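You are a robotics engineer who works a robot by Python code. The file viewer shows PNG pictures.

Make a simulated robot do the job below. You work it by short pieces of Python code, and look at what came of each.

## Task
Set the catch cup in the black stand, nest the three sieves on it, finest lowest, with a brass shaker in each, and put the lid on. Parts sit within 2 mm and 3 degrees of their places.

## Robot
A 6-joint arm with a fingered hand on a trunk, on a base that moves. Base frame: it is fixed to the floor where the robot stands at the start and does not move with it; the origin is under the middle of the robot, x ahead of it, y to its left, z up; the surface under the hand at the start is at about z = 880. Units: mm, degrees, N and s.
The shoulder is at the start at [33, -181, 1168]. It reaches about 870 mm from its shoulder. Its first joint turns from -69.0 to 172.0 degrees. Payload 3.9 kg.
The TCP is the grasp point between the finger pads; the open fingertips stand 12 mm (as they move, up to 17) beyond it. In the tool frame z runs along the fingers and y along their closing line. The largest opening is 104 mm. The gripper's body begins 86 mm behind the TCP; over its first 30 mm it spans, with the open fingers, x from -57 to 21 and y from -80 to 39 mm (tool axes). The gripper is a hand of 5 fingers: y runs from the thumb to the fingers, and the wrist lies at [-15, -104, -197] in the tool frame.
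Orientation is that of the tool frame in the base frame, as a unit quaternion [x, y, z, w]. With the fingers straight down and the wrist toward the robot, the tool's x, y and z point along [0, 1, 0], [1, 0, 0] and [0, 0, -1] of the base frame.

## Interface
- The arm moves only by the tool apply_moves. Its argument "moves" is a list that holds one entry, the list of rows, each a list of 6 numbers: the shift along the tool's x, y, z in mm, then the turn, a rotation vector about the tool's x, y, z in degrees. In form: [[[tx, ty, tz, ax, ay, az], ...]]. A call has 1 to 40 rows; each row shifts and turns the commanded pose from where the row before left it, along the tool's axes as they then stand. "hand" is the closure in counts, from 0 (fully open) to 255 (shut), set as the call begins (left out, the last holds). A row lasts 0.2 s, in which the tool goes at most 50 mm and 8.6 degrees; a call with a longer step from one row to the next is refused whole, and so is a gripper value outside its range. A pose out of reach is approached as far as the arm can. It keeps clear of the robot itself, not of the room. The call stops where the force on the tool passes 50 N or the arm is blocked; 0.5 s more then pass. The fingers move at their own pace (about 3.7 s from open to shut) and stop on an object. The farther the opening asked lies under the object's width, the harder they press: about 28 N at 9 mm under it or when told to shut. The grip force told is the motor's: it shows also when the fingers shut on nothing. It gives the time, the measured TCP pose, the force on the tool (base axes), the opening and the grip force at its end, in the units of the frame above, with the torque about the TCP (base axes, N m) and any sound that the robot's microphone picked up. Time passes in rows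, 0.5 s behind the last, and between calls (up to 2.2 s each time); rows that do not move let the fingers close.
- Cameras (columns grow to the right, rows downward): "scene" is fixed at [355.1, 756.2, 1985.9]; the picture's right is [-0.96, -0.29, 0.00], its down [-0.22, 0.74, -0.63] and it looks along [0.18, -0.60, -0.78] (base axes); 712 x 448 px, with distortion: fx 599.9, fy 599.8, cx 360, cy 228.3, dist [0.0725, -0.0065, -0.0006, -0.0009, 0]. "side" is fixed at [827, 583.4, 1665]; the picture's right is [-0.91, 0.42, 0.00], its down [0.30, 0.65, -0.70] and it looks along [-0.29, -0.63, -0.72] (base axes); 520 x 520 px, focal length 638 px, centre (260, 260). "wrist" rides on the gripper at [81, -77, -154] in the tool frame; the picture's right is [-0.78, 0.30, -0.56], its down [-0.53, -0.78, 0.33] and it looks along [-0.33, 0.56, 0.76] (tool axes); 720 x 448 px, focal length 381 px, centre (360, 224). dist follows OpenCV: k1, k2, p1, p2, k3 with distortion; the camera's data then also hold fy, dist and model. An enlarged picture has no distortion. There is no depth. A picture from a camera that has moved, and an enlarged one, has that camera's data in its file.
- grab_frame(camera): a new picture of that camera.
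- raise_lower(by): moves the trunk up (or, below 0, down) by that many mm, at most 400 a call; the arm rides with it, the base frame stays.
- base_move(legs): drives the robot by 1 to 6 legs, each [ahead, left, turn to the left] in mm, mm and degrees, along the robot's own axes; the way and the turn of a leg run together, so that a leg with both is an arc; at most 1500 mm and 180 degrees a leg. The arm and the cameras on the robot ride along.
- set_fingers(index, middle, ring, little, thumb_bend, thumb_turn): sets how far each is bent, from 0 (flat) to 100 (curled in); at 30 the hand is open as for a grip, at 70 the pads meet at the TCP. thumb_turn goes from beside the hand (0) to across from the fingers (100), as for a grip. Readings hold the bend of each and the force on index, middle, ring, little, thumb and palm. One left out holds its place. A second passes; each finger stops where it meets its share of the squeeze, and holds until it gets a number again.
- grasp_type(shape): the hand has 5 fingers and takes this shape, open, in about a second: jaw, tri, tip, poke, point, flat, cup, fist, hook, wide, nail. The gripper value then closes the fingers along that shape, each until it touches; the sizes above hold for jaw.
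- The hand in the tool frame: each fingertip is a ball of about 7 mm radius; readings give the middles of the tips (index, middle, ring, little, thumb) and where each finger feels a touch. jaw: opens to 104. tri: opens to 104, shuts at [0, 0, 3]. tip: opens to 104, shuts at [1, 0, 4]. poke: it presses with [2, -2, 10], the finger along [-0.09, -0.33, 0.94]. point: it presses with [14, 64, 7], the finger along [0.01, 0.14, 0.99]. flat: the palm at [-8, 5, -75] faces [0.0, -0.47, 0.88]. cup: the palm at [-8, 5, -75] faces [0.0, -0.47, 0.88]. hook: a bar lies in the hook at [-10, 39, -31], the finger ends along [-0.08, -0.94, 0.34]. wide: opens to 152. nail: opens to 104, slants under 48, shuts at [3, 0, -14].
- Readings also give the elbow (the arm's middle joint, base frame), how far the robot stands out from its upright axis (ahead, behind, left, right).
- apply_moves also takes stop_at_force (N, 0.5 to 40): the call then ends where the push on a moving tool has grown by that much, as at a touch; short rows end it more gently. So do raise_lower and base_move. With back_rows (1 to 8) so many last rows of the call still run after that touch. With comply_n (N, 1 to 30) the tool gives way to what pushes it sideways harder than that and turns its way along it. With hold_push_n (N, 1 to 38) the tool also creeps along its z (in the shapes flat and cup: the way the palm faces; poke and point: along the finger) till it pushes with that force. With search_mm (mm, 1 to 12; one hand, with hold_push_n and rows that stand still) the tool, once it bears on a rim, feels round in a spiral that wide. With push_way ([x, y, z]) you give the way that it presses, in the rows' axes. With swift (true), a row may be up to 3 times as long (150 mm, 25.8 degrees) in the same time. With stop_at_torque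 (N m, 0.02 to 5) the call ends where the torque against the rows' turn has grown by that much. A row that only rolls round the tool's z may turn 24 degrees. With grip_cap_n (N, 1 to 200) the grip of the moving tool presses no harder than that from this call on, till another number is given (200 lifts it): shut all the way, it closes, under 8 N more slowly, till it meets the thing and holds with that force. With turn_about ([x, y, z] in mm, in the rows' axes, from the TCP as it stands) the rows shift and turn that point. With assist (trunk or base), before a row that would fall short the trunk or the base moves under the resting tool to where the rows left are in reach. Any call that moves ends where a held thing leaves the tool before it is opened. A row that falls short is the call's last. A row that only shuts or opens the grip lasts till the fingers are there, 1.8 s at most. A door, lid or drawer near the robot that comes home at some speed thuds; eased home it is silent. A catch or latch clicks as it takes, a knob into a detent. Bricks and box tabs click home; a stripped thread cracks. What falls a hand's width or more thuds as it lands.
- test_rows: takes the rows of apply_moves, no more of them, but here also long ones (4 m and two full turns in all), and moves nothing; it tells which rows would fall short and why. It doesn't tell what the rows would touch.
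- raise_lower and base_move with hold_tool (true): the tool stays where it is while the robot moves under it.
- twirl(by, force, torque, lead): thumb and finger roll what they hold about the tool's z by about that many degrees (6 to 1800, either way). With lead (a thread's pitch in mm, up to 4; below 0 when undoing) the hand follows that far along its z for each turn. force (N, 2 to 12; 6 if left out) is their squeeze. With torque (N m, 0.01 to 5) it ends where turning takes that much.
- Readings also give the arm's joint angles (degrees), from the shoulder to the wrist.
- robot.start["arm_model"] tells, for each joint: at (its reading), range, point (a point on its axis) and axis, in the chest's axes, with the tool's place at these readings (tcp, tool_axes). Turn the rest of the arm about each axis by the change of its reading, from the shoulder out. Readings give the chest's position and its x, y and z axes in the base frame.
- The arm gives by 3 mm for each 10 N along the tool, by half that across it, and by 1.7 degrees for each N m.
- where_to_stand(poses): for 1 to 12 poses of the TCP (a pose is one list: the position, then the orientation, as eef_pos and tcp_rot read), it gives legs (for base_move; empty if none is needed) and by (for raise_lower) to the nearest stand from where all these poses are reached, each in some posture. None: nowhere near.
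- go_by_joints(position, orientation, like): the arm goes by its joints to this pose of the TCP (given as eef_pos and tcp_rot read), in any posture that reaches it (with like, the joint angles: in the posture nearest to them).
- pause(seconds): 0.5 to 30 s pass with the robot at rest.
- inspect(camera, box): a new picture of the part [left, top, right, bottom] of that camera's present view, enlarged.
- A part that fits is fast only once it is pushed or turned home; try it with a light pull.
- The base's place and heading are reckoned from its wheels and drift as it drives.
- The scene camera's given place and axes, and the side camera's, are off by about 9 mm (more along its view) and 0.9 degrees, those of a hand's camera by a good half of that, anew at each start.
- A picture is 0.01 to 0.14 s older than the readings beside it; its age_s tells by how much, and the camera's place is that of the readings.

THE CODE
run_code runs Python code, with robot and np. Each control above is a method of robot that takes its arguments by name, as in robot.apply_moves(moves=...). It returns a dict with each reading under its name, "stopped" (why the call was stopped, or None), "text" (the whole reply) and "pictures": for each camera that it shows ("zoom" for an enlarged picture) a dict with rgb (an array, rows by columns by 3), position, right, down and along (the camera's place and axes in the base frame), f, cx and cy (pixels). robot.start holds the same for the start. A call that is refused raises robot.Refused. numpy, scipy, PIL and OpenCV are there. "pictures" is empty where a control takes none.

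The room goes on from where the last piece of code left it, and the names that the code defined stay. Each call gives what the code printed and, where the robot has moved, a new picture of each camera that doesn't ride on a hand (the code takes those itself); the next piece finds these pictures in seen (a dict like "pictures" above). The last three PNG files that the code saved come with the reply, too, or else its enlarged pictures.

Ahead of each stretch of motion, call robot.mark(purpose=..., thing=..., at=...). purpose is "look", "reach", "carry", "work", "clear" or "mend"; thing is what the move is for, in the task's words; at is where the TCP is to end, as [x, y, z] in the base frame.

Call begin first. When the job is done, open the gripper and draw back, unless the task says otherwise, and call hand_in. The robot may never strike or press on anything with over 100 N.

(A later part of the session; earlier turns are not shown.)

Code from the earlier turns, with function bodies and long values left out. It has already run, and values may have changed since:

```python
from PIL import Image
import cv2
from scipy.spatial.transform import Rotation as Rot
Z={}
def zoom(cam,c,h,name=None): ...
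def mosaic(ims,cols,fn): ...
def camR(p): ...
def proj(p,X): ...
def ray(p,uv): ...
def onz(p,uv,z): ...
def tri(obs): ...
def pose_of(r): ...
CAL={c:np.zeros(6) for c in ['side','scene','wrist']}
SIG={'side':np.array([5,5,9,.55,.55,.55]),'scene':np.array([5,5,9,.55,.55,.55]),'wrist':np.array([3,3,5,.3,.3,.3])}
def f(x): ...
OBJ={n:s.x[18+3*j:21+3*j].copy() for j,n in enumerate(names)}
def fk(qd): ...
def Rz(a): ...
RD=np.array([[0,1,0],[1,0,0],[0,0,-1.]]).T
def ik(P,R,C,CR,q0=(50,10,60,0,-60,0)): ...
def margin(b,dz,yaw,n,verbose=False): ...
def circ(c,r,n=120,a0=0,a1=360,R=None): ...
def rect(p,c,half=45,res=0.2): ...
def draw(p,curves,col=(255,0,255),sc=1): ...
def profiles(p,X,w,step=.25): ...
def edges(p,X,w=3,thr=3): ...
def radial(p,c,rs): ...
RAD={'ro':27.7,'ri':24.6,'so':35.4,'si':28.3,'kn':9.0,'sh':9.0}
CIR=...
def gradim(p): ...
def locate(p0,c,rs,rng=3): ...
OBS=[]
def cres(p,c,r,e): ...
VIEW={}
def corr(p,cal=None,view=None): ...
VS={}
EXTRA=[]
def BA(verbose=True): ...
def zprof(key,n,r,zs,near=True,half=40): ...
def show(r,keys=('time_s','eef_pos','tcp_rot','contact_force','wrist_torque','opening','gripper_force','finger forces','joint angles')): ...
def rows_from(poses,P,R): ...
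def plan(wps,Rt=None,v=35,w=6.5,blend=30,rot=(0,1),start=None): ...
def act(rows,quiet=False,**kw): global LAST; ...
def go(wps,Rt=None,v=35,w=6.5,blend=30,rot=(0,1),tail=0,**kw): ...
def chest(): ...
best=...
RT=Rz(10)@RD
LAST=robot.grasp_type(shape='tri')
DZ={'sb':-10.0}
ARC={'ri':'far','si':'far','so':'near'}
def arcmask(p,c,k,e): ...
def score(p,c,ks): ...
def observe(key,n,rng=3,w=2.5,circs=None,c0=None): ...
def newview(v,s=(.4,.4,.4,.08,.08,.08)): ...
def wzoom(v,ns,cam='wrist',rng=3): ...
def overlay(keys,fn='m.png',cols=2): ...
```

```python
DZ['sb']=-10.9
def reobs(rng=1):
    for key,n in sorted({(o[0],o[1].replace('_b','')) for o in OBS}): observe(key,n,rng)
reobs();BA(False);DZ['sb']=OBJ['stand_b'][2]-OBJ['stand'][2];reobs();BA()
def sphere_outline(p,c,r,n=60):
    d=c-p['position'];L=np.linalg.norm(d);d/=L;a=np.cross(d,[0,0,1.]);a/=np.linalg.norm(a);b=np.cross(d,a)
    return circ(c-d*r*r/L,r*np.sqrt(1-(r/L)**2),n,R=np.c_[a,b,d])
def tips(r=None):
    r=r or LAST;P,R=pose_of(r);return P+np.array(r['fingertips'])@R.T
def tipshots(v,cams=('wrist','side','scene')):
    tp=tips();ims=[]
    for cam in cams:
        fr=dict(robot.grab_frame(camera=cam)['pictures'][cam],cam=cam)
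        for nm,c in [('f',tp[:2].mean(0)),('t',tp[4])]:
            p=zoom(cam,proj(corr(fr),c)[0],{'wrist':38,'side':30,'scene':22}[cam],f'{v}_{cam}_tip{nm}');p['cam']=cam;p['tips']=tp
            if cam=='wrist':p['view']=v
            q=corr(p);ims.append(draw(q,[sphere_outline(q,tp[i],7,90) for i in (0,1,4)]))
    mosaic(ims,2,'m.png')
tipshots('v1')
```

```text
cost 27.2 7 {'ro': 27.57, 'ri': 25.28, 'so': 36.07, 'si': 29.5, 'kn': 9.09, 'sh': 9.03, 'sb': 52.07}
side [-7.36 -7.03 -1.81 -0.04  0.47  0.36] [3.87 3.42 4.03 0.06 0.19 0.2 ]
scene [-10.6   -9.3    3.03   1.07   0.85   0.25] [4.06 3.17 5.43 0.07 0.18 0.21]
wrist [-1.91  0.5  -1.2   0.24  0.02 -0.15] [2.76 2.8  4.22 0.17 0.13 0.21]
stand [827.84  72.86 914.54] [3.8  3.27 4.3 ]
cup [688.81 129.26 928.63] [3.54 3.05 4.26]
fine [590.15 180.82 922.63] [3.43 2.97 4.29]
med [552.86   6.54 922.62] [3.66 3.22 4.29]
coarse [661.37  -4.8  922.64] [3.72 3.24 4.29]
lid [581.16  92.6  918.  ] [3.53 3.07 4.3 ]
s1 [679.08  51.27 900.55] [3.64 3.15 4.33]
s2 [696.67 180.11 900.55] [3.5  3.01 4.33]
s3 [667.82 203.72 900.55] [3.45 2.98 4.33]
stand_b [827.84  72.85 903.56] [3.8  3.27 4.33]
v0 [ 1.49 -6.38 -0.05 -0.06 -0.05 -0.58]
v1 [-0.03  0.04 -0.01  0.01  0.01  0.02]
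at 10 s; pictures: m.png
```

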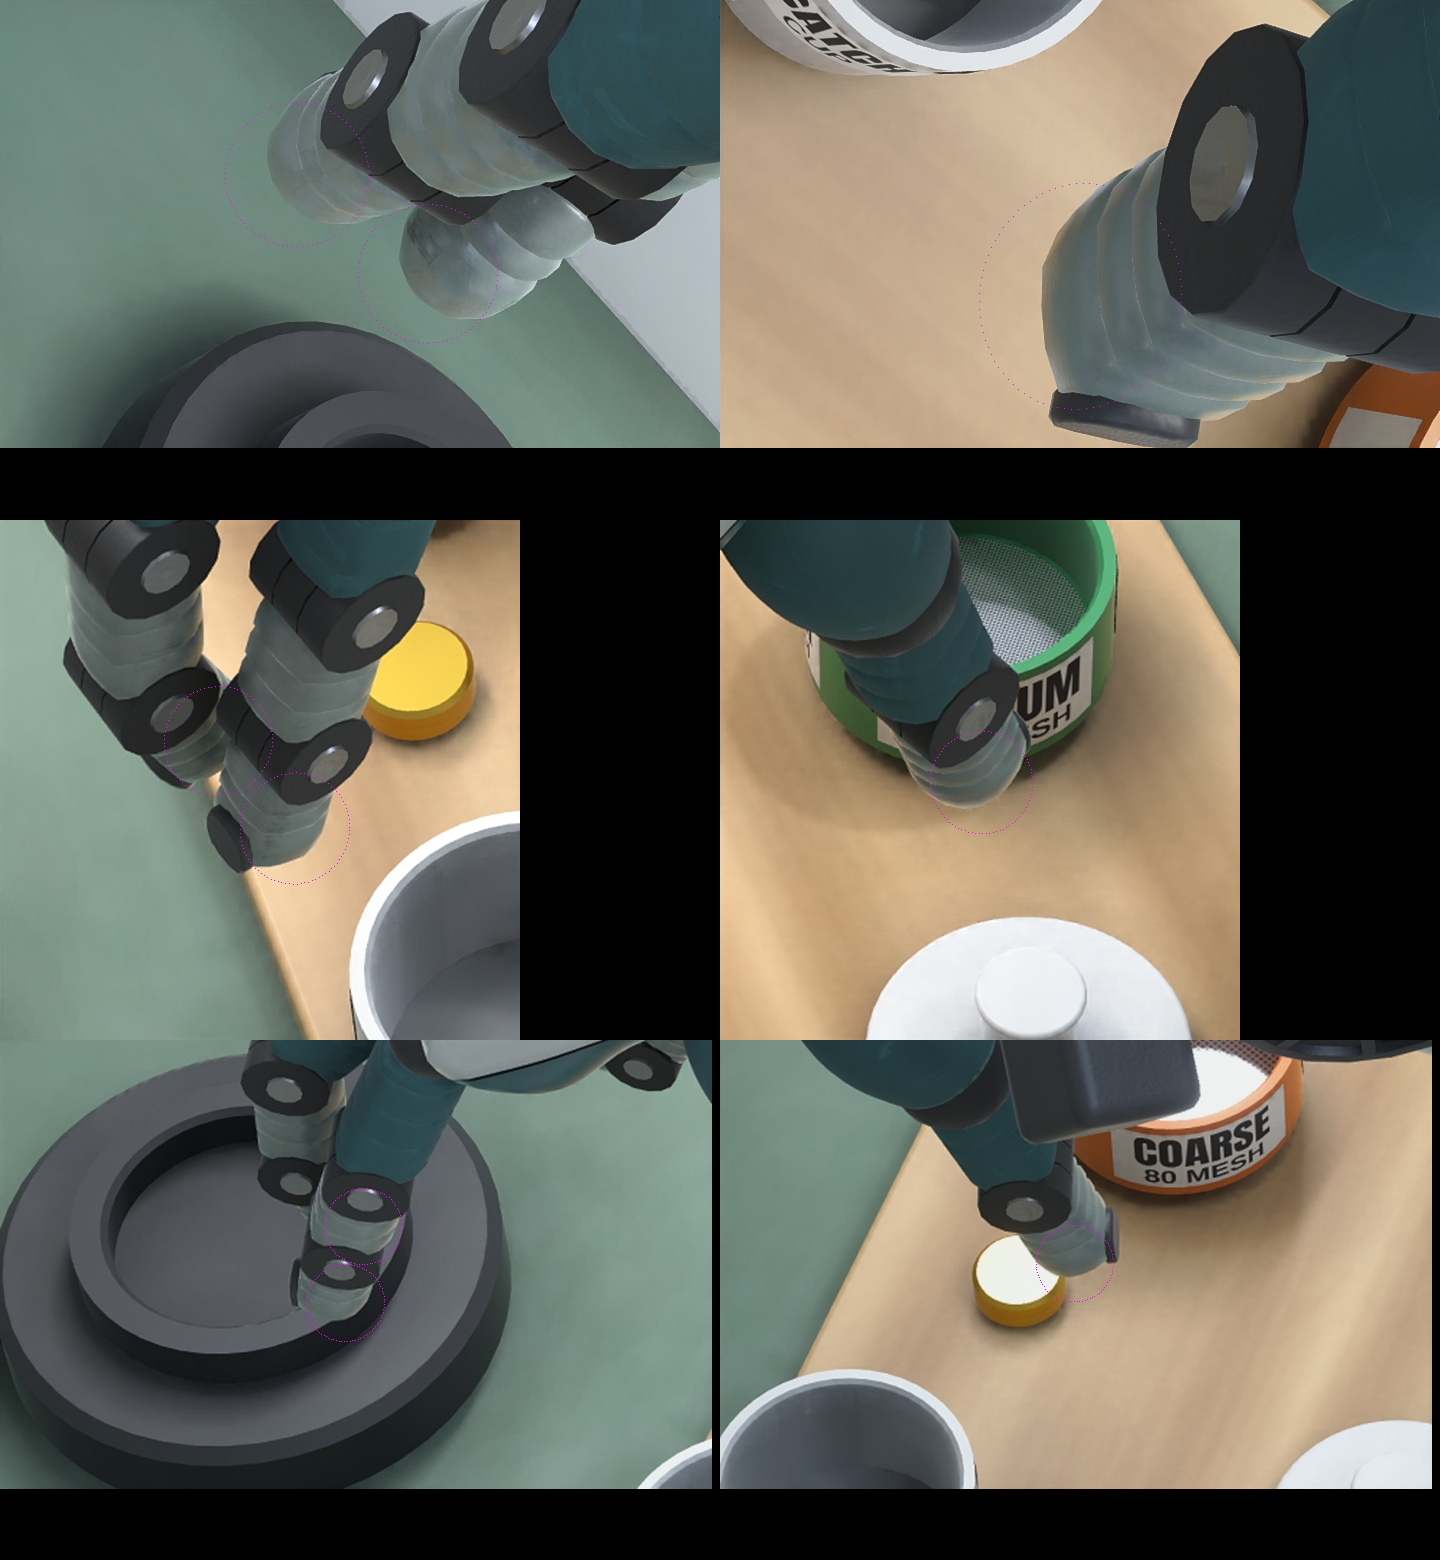

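```python
TIPOBS=[('v1_wrist_tipf',0,(333,160)),('v1_wrist_tipf',1,(463,257)),('v1_wrist_tipt',4,(427,285)),
('v1_side_tipf',0,(275,295)),('v1_side_tipf',1,(197,212)),('v1_side_tipt',4,(243,232)),('v1_scene_tipf',0,(334,245)),('v1_scene_tipt',4,(350,197))]
def tipres(cal,ob,ra,vi):
    out=[]
    for key,i,u in TIPOBS:
        p=corr(Z[key],cal,vi);X=Z[key]['tips'][i]
        out.append((proj(p,X)[0]-u)*((X-p['position'])@p['along'])/p['f']/1.0)
    return np.concatenate(out)
EXTRA.append(tipres)
BA();print(tipres(CAL,OBJ,RAD,VIEW))
```

```text
cost 31.5 7 {'ro': 27.53, 'ri': 25.25, 'so': 36.03, 'si': 29.46, 'kn': 9.08, 'sh': 9.02, 'sb': 52.01}
side [-6.94 -4.04  0.85 -0.05  0.66  0.57] [1.91 1.05 2.66 0.06 0.16 0.16]
scene [-12.44  -4.78   5.24   1.07   1.03   0.47] [2.94 1.61 4.09 0.07 0.15 0.17]
wrist [-5.92  1.34  0.01  0.1   0.1   0.05] [0.65 0.87 1.14 0.15 0.11 0.18]
stand [825.22  74.02 911.52] [0.8  0.9  1.18]
cup [686.65 131.03 925.58] [0.47 0.65 1.12]
fine [588.38 183.   919.58] [0.55 0.73 1.16]
med [550.28   9.14 919.57] [0.89 1.07 1.16]
coarse [658.6   -2.71 919.59] [0.8  0.97 1.16]
lid [578.96  94.95 914.96] [0.64 0.84 1.18]
s1 [676.55  53.2  897.54] [0.63 0.81 1.2 ]
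s2 [694.76 181.77 897.54] [0.46 0.62 1.2 ]
s3 [666.05 205.5  897.55] [0.47 0.63 1.2 ]
stand_b [825.22  74.02 900.55] [0.8 0.9 1.2]
v0 [ 0.3  -6.02 -0.35 -0.06 -0.04 -0.6 ]
v1 [-0.06  0.08 -0.01  0.02  0.01  0.  ]
[ 0.23 -0.04  0.28  0.16 -0.57 -0.03 -0.08 -0.49  0.02 -1.06 -0.04  1.38  0.4  -0.2  -0.48  0.87]
at 10 s; pictures: none, as the robot has not moved
```

```python
robot.mark(purpose='reach',thing='catch cup',at=[686.6,131,921])
go([(686.6,131,990),(686.6,131,960)],RT,hand=62,blend=40)
print(LAST['fingertips'],LAST['bend'])
Image.fromarray(robot.grab_frame(camera='wrist')['pictures']['wrist']['rgb']).save('w.png')
wzoom('v2',['cup','s2','s3'])
tipshots('v2')
```

```text
stopped: None | time_s=11.1 eef_pos=[685.8, 130.7, 962.4] tcp_rot=[0.641, 0.768, 0.0, 0.0] contact_force=[0.7, 0.1, -0.3] wrist_torque=[-0.01, 0.0, -0.01] opening=79.1 gripper_force=0.1 finger forces=[0.0, 0.1, 0.0, 0.1, 0.0, 0.0] joint angles=[31.6, 7.4, 0.0, 85.1, -4.7, -81.1, 17.7]
[[8.4, 46.2, 4.2], [-8.4, 45.6, 3.7], [-25.3, -6.5, -55.2], [-36.8, -8.5, -62.4], [0.8, -47.2, 2.3]] [40.0, 40.0, 95.0, 96.0, 40.0, 99.0]
v2 cup [2.5  2.62 0.  ]
v2 s2 [0.12 0.12 0.  ]
v2 s3 [0.25 0.   0.  ]
at 11 s; pictures: scene, side, w.png, m.png
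```

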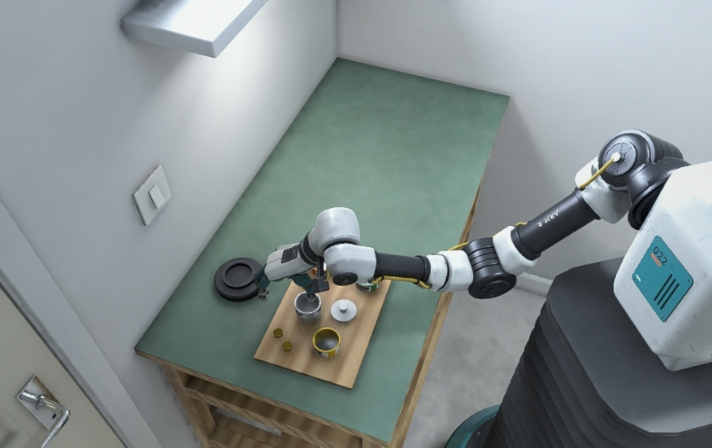

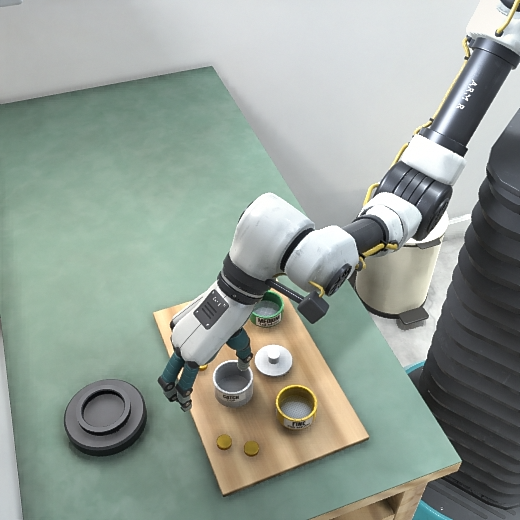

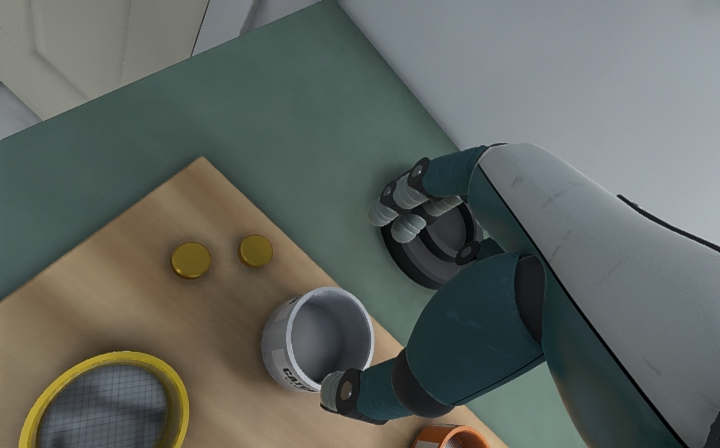

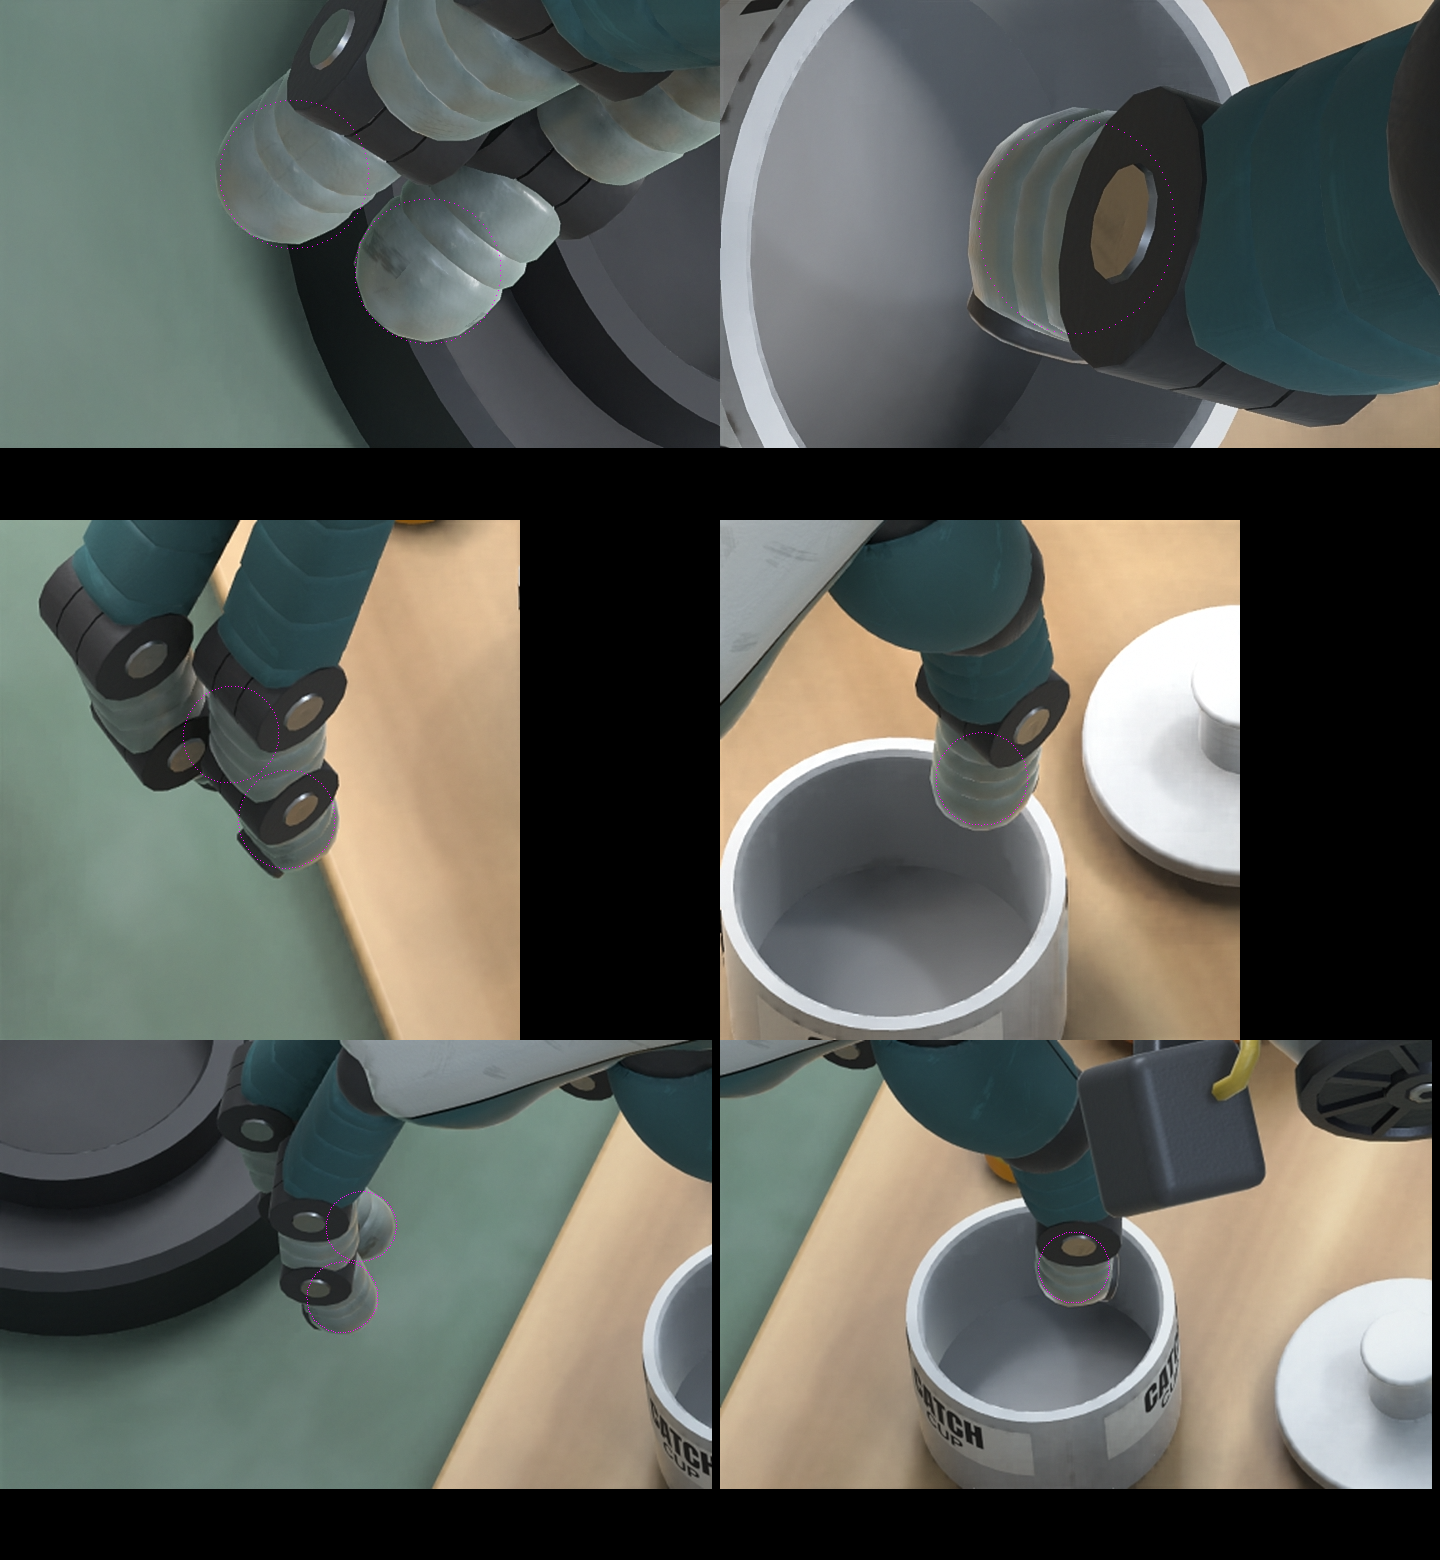

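```python
print(LAST['text'])
OBS[:]=[o for o in OBS if o[0]!='v2_cup']
OBJ['cup2']=onz(corr(dict(seen['side'],cam='side')),(233,377),OBJ['cup'][2])[0];CIR['cup2']=CIR['cup']
print(OBJ['cup2'])
wzoom('v2s',['cup2'],'side',rng=5);wzoom('v2c',['cup2'],'scene',rng=5);wzoom('v2',['cup2','fine'],rng=5)
def check(ns,cam='side',rng=4):
    n0=list(OBS);wzoom('chk'+cam,ns,cam,rng);OBS[:]=n0;VIEW.pop('chkwrist',None)
check(['stand','fine','lid','s2','s3']);
BA()
overlay(['v2s_cup2','v2c_cup2','v2_cup2','v2_fine'])
```

```text
time_s: 11.1
eef_pos: [685.8, 130.7, 962.4]
tcp_rot: [0.641, 0.768, 0.0, 0.0]
contact_force: [0.7, 0.1, -0.3]
wrist_torque: [-0.01, 0.0, -0.01]
opening: 79.1
gripper_force: 0.1
shape: tri
bend: [40.0, 40.0, 95.0, 96.0, 40.0, 99.0]
finger forces: [0.0, 0.1, 0.0, 0.1, 0.0, 0.0]
fingertips: [[8.4, 46.2, 4.2], [-8.4, 45.6, 3.7], [-25.3, -6.5, -55.2], [-36.8, -8.5, -62.4], [0.8, -47.2, 2.3]]
joint angles: [31.6, 7.4, 0.0, 85.1, -4.7, -81.1, 17.7]
elbow: [309.1, 16.8, 1048.2]
joints allow a turn about the tool's z of: [100.0, -100.0]
trunk travel left (down, up): [-410.0, 47.0]
robot x, y, heading: [16.9, 105.1, 30.7]
stands out: [658.0, 326.0, 296.0, 383.0]
chest position: [-5.2, 87.0, 1307.8]
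chest axes: [[0.861, 0.5085, -0.0081], [-0.5085, 0.8611, 0.0024], [0.0082, 0.002, 1.0]]
[650.8  113.14 925.58]
v2s cup2 [-0.12 -0.62  0.  ]
v2c cup2 [ 0.88 -0.25  0.  ]
v2 cup2 [-4.25 -2.75  0.  ]
v2 fine [0.25 0.   0.  ]
chkside stand [0. 0. 0.]
chkside fine [0. 0. 0.]
chkside lid [-0.25  0.25  0.  ]
chkside s2 [0. 0. 0.]
chkside s3 [ 0.  -0.5  0. ]
cost 79.5 11 {'ro': 27.57, 'ri': 25.28, 'so': 36.08, 'si': 29.5, 'kn': 9.09, 'sh': 9.02, 'sb': 52.08}
side [-6.69 -4.14 -0.15 -0.05  0.64  0.56] [1.86 1.01 2.12 0.06 0.16 0.16]
scene [-11.73  -5.43   3.67   1.05   1.     0.47] [2.84 1.58 3.19 0.07 0.15 0.17]
wrist [-5.97  1.52 -0.44  0.13  0.12  0.05] [0.57 0.78 0.99 0.15 0.11 0.18]
stand [825.5   73.96 911.29] [0.7  0.84 1.04]
cup [686.7  130.99 925.34] [0.46 0.63 1.  ]
fine [588.29 183.   919.31] [0.51 0.72 1.02]
med [550.18   8.89 919.3 ] [0.82 0.96 1.03]
coarse [658.66  -2.95 919.32] [0.78 0.83 1.02]
lid [578.88  94.83 914.67] [0.59 0.8  1.04]
s1 [676.63  53.05 897.25] [0.62 0.73 1.05]
s2 [694.81 181.81 897.25] [0.46 0.61 1.05]
s3 [666.07 205.57 897.26] [0.47 0.62 1.05]
stand_b [825.49  73.96 900.31] [0.7  0.84 1.05]
cup2 [651.16 113.72 927.25] [0.49 0.68 1.03]
v0 [ 0.37 -6.38 -0.22 -0.05 -0.03 -0.59]
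v1 [ 0.09  0.05 -0.14  0.03  0.01  0.01]
v2 [-0.16  0.03  0.11 -0.01 -0.01 -0.01]
at 11 s; pictures: m.png
```

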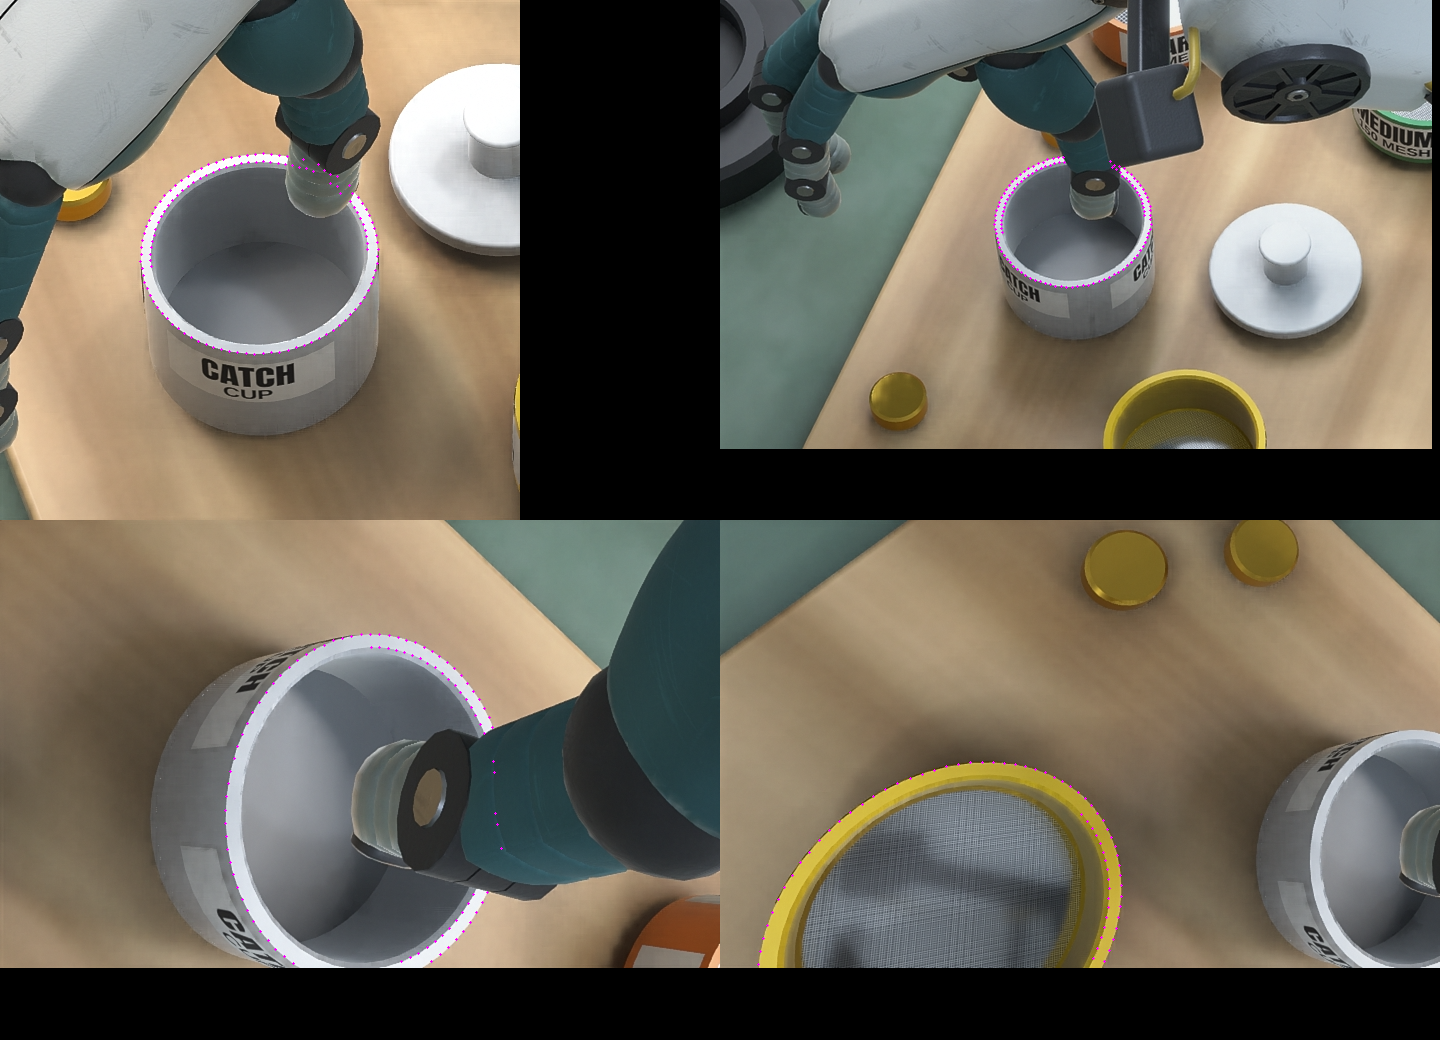

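```python
OBS[:]=[o for o in OBS if o[1]!='cup2']
BA(False)
OBJ['cup2'][2]=OBJ['cup'][2];print(OBJ['cup2'])
for i in range(2):
    wzoom('v2s',['cup2'],'side',rng=8);wzoom('v2c',['cup2'],'scene',rng=8);wzoom('v2',['cup2'],rng=8)
    print([Z[k+'_cup2']['age_s'] for k in ['v2s','v2c','v2']])
r=robot.grab_frame(camera='wrist');print(r['text'])
overlay(['v2s_cup2','v2c_cup2','v2_cup2'])
```

```text
[651.16 113.72 925.32]
v2s cup2 [-0.5  -1.38  0.  ]
v2c cup2 [ 0.62 -0.88  0.  ]
v2 cup2 [-4.75 -3.62  0.  ]
[0.061, 0.065, 0.03]
v2s cup2 [-0.5  -1.38  0.  ]
v2c cup2 [ 0.62 -0.88  0.  ]
v2 cup2 [-4.75 -3.62  0.  ]
[0.061, 0.065, 0.03]
taken
at 11 s; pictures: m.png
```

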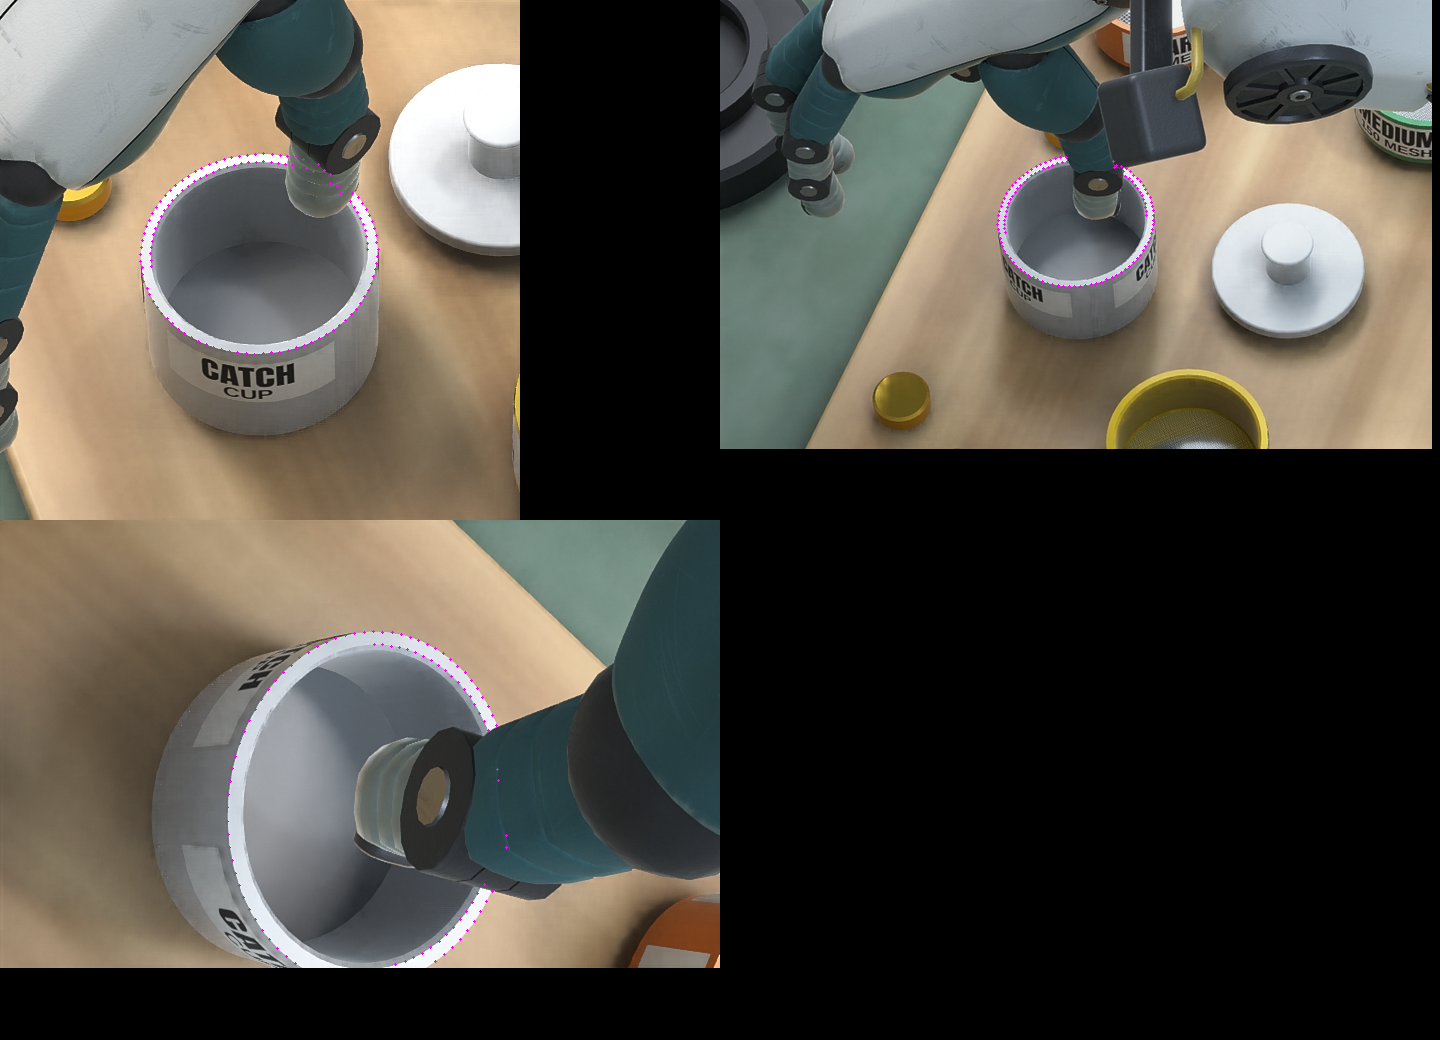

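```python
LAST=robot.pause(seconds=1.0);show(LAST)
Image.fromarray(robot.grab_frame(camera='wrist')['pictures']['wrist']['rgb']).save('w.png')
wzoom('v2s',['cup2'],'side',rng=20);wzoom('v2c',['cup2'],'scene',rng=20);wzoom('v3',['cup2'],rng=20)
overlay(['v2s_cup2','v2c_cup2','v3_cup2'])
```

```text
stopped: None | time_s=12.2 eef_pos=[685.9, 130.7, 962.8] tcp_rot=[0.641, 0.768, 0.0, 0.0] contact_force=[-0.5, -0.7, -0.6] wrist_torque=[-0.04, 0.02, -0.02] opening=79.1 gripper_force=0.1 finger forces=[0.1, 0.0, 0.0, 0.0, 0.0, 0.0] joint angles=[31.6, 7.4, 0.0, 85.1, -4.7, -81.1, 17.7]
v2s cup2 [-4.88 -3.62  0.  ]
v2c cup2 [-4.75 -3.62  0.  ]
v3 cup2 [-4.75 -3.5   0.  ]
at 12 s; pictures: scene, side, w.png, m.png
```

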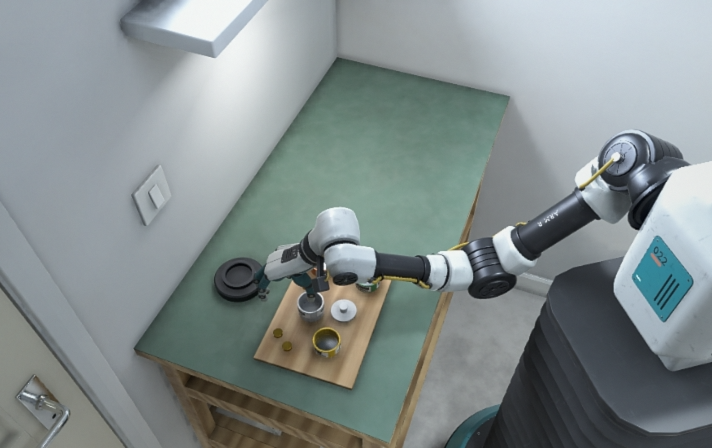

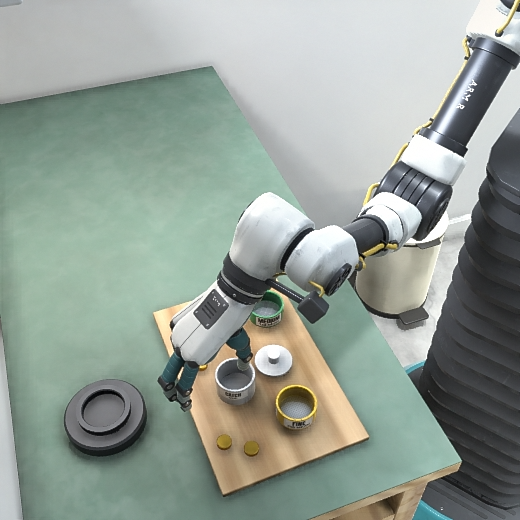

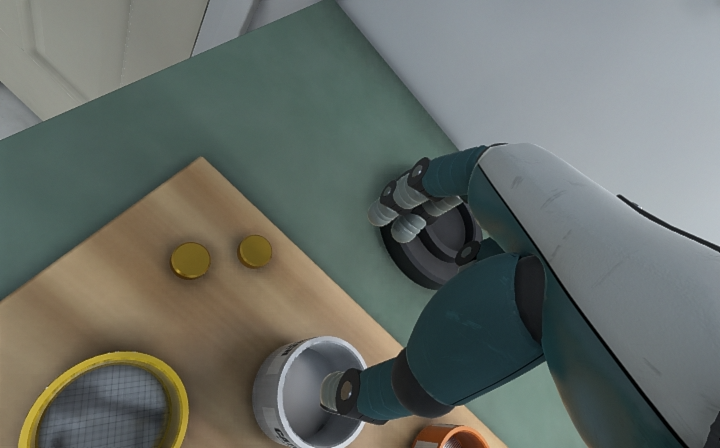

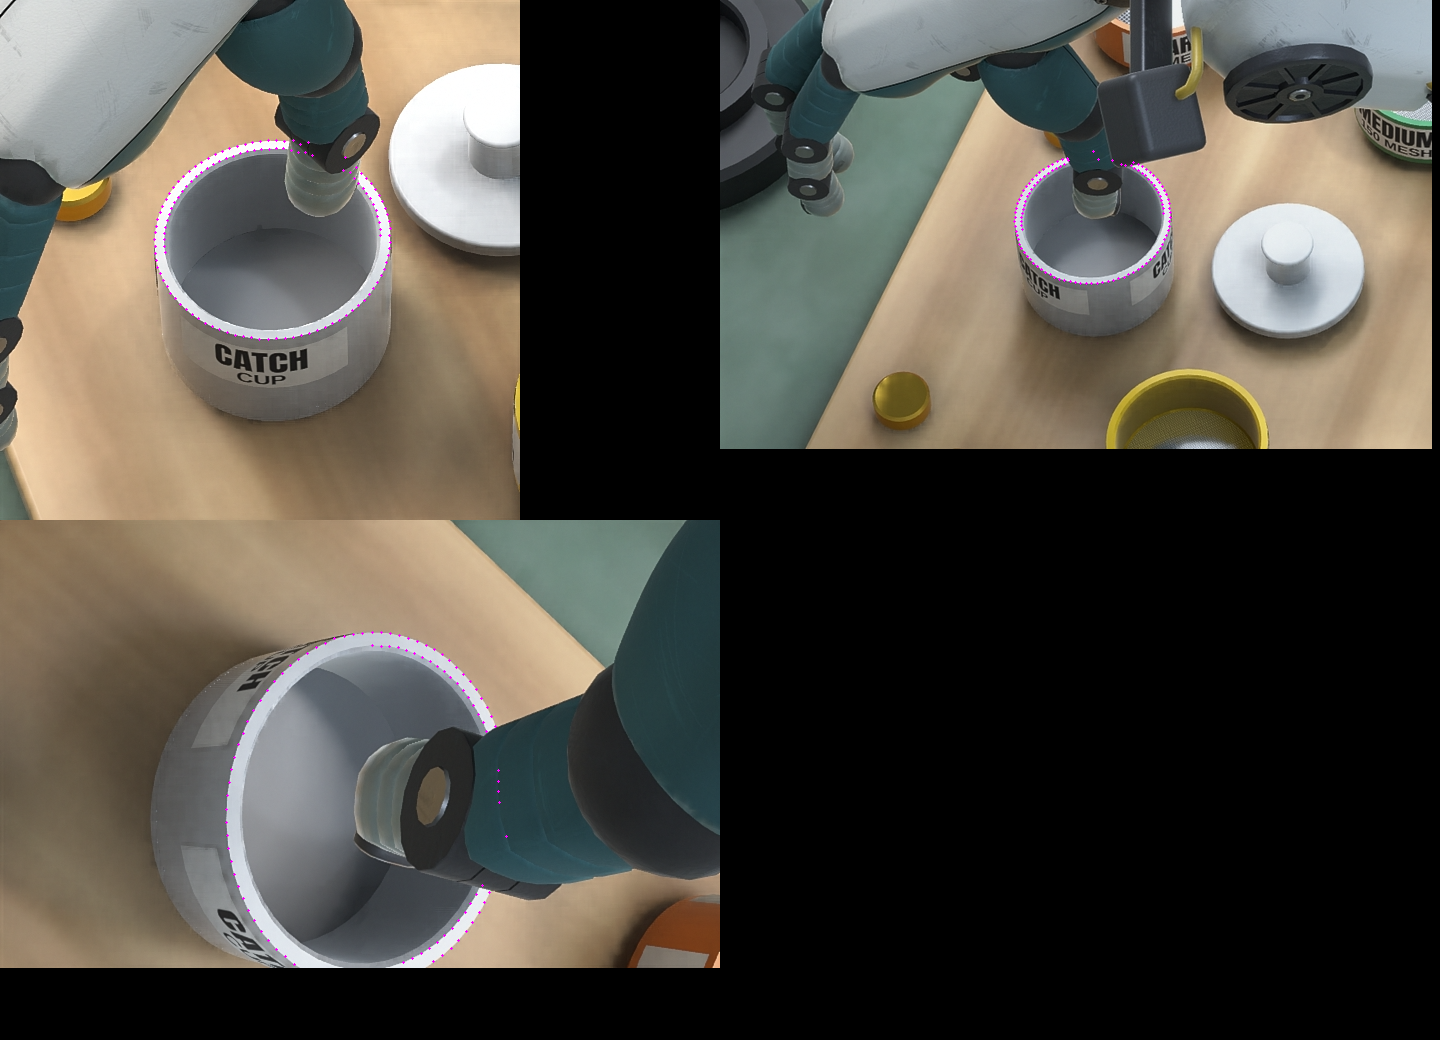

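```python
OBJ['cup2']+=[-4.8,-3.6,0];BA(False);c=OBJ['cup2'];print(c)
RC=Rz(-3)@RD
robot.mark(purpose='reach',thing='catch cup',at=[c[0],c[1],916])
go([(c[0],c[1],952),(c[0],c[1],915)],RC,v=18,hand=72,blend=14,rot=(0,.6))
print(LAST['fingertips'])
Image.fromarray(robot.grab_frame(camera='wrist')['pictures']['wrist']['rgb']).save('w.png')
wzoom('v4',['cup2','s2','s3'])
```

```text
[646.38 110.12 925.26]
stopped: None | time_s=13.9 eef_pos=[644.2, 109.3, 915.6] tcp_rot=[0.727, 0.687, 0.001, 0.001] contact_force=[0.4, 1.2, -0.1] wrist_torque=[0.03, -0.01, 0.03] opening=73.5 gripper_force=0.0 finger forces=[0.1, 0.1, 0.0, 0.0, 0.1, 0.0] joint angles=[22.2, 4.1, 0.0, 89.4, -16.0, -79.6, 31.8]
[[8.6, 43.5, 3.9], [-8.8, 44.3, 3.3], [-25.3, -6.5, -55.2], [-37.0, -8.0, -61.9], [0.1, -44.4, 3.8]]
v4 cup2 [ 0.88 -0.5   0.  ]
v4 s2 [0.88 0.12 0.  ]
v4 s3 [0.62 0.12 0.  ]
at 14 s; pictures: scene, side, w.png
```

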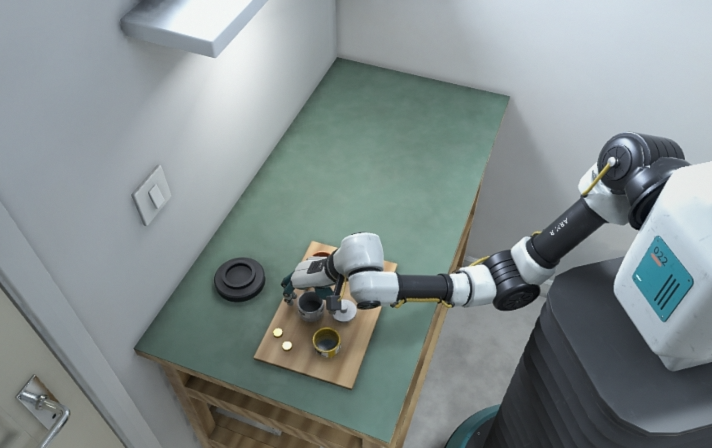

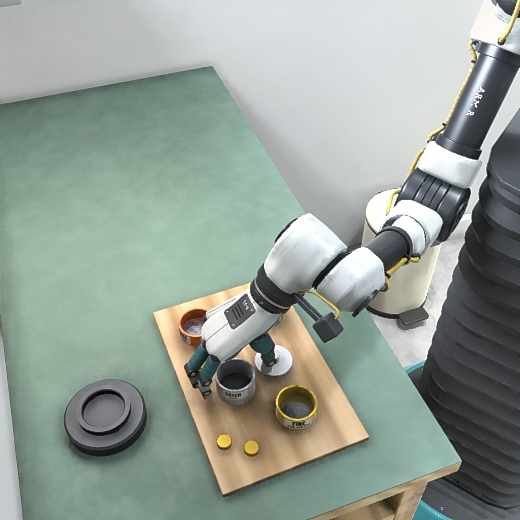

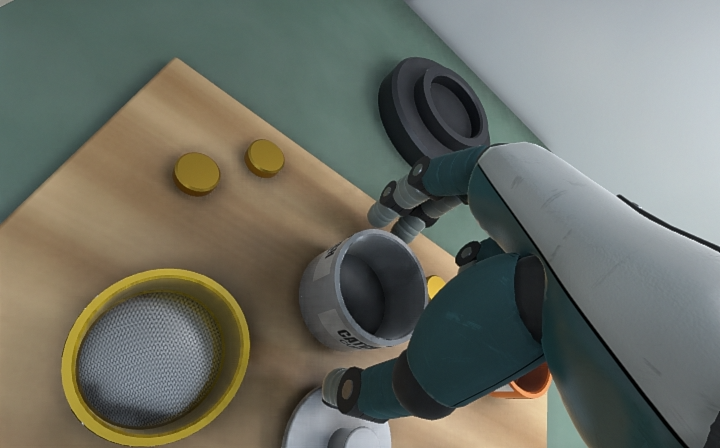

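```python
wzoom('v4',['fine','stand'])
Z0=[0.]*6
act(plan([(646.8,110.0,915)])+[Z0]*4,hand=255,grip_cap_n=12)
print(LAST['text'])
p=zoom('wrist',(380,300),110);p2=zoom('side',(235,375),50)
mosaic([p['rgb'],p2['rgb']],2,'m.png')
```

```text
v4 fine [0.12 0.   0.  ]
v4 stand [ 1.75 -0.25  0.  ]
stopped: None | time_s=15.4 eef_pos=[648.0, 110.1, 914.0] tcp_rot=[0.727, 0.687, 0.001, 0.001] contact_force=[0.6, 1.0, -0.2] wrist_torque=[-0.01, 0.03, 0.0] opening=47.9 gripper_force=12.4 finger forces=[3.9, 4.3, 0.0, 0.0, 8.1, 0.0] joint angles=[22.6, 4.1, 0.0, 88.4, -16.0, -79.1, 31.9]
time_s: 15.4
eef_pos: [648.0, 110.1, 914.0]
tcp_rot: [0.727, 0.687, 0.001, 0.001]
contact_force: [0.6, 1.0, -0.2]
mean force: [0.18, 0.19, 0.01]
wrist_torque: [-0.01, 0.03, 0.0]
opening: 47.9
gripper_force: 12.4
shape: tri
bend: [52.0, 52.0, 96.0, 97.0, 52.0, 100.0]
finger forces: [3.9, 4.3, 0.0, 0.0, 8.1, 0.0]
fingertips: [[8.7, 31.0, 4.0], [-8.2, 30.5, 3.6], [-25.1, -6.7, -57.0], [-35.4, -7.7, -63.5], [0.1, -32.5, 2.8]]
touch: [[7.0, 25.2, 4.2], [-8.2, 25.7, 4.4], -, -, [0.0, -28.2, 3.1]]
joint angles: [22.6, 4.1, 0.0, 88.4, -16.0, -79.1, 31.9]
elbow: [264.2, 11.3, 1013.7]
joints allow a turn about the tool's z of: [100.0, -130.0]
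trunk travel left (down, up): [-410.0, 47.0]
robot x, y, heading: [16.9, 105.0, 30.7]
stands out: [602.0, 326.0, 296.0, 379.0]
chest position: [-5.4, 87.3, 1308.2]
chest axes: [[0.861, 0.5085, -0.0078], [-0.5085, 0.8611, 0.0023], [0.0079, 0.002, 1.0]]
at 15 s; pictures: scene, side, m.png
```

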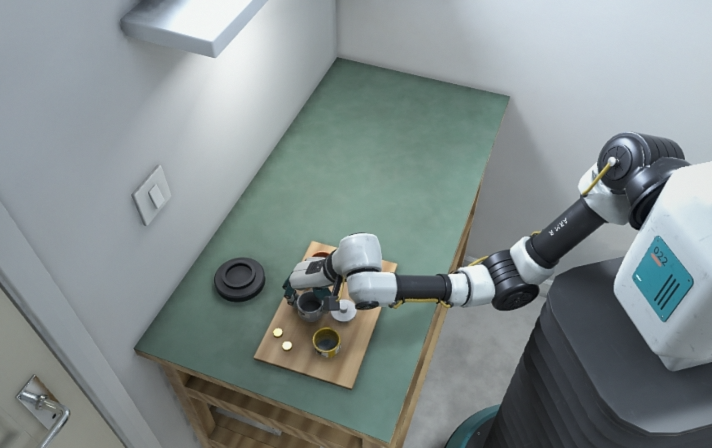

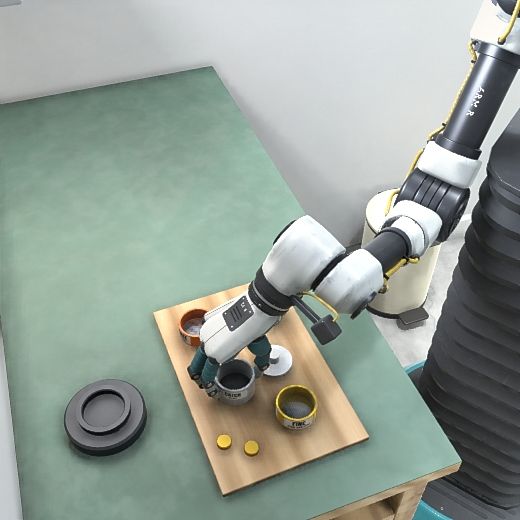

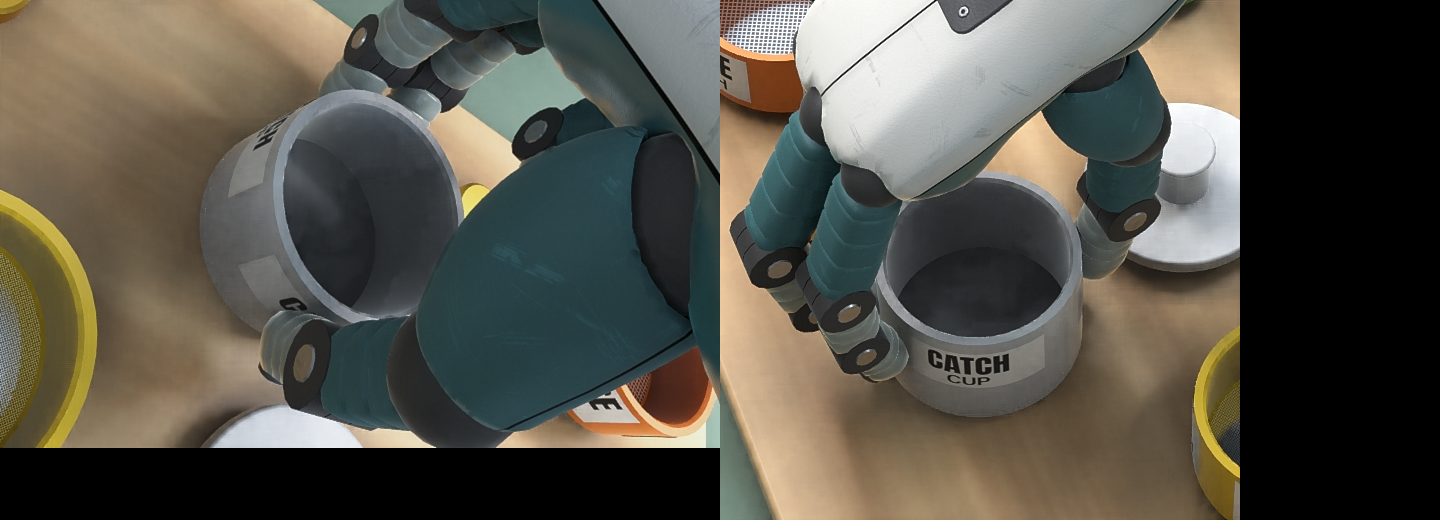

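```python
VS['v4']=np.array([1,1,1,.2,.2,.2]);BA(False);S=OBJ['stand'].copy();print(S)
C,CR=chest()
for yaw in [0,10,20]:
    for z in [925,1040]: print(yaw,z,ik((S[0],S[1],z),Rz(yaw)@RD,C,CR))
CMD=pose_of(LAST)
def act(rows,quiet=False,**kw):
    global LAST,CMD
    LAST=robot.apply_moves(moves=[rows],**kw)
    P,R=CMD
    for r in rows: P=P+R@np.array(r[:3]);R=R@Rot.from_rotvec(r[3:],degrees=True).as_matrix()
    CMD=(P,R)
    if LAST['stopped'] or 'hold_push_n' in kw or 'comply_n' in kw: CMD=pose_of(LAST)
    if not quiet: show(LAST);print('   meas-cmd',np.array(LAST['eef_pos'])-CMD[0],LAST.get('mean force'))
    return LAST
def go(wps,Rt=None,v=35,w=6.5,blend=30,rot=(0,1),tail=0,**kw):
    return act(plan(wps,Rt,v,w,blend,rot,start=CMD)+[[0.]*6]*tail,**kw)
wps=[(648,110,962),(S[0]+.5,S[1],962),(S[0]+.5,S[1],942)]
t=robot.test_rows(moves=[plan(wps+[(S[0],S[1],922)],RT)])['text'];print(t)
if t.startswith('every'):
    robot.mark(purpose='carry',thing='catch cup',at=[S[0],S[1],925])
    go(wps,RT,v=28,rot=(.15,.85),tail=2)
    p=zoom('wrist',(380,300),110);p2=zoom('side',(105,400),60);p3=zoom('scene',(239,272),40)
    mosaic([p['rgb'],p2['rgb'],p3['rgb']],2,'m.png')
```

```text
[825.46  74.02 911.4 ]
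0 925 (array([ 66.66,  14.09,   9.33,  -9.11, -41.29,  24.33]), np.float64(0.8878498515471551))
0 1040 (array([ 62.06,  15.51,  40.82,  -4.49, -68.21,  19.46]), np.float64(3.684358317640127e-13))
10 925 (array([ 66.51,  15.67,  11.4 ,   1.84, -41.46,   7.27]), np.float64(0.9810260297565147))
10 1040 (array([ 61.87,  17.33,  42.16,   3.6 , -67.94,   7.67]), np.float64(2.644372285994479e-13))
20 925 (array([ 66.37,  17.37,  13.33,  12.57, -43.09,  -9.29]), np.float64(3.652688376388559))
20 1040 (array([ 63.04,  19.09,  40.88,  11.61, -67.82,  -4.47]), np.float64(1.78939099840693e-13))
every row is in reach
fingertips at the last pose, as now bent (base frame): [[855.0, 89.0, 916.0], [859.0, 72.0, 916.0], [825.0, 49.0, 977.0], [826.0, 38.0, 983.0], [795.0, 69.0, 917.0]]
stopped: None | time_s=18.8 eef_pos=[827.1, 75.5, 940.5] tcp_rot=[0.643, 0.766, 0.002, -0.002] contact_force=[-0.7, 0.0, -0.1] wrist_torque=[-0.05, 0.0, 0.01] opening=45.7 gripper_force=11.7 finger forces=[5.8, 6.0, 0.1, 0.1, 11.7, 0.1] joint angles=[60.1, 16.0, 0.0, 27.7, 3.1, -51.5, 8.4]
   meas-cmd [ 1.14  1.48 -1.5 ] [0.22, 0.11, -0.46]
at 19 s; pictures: scene, side, m.png
```

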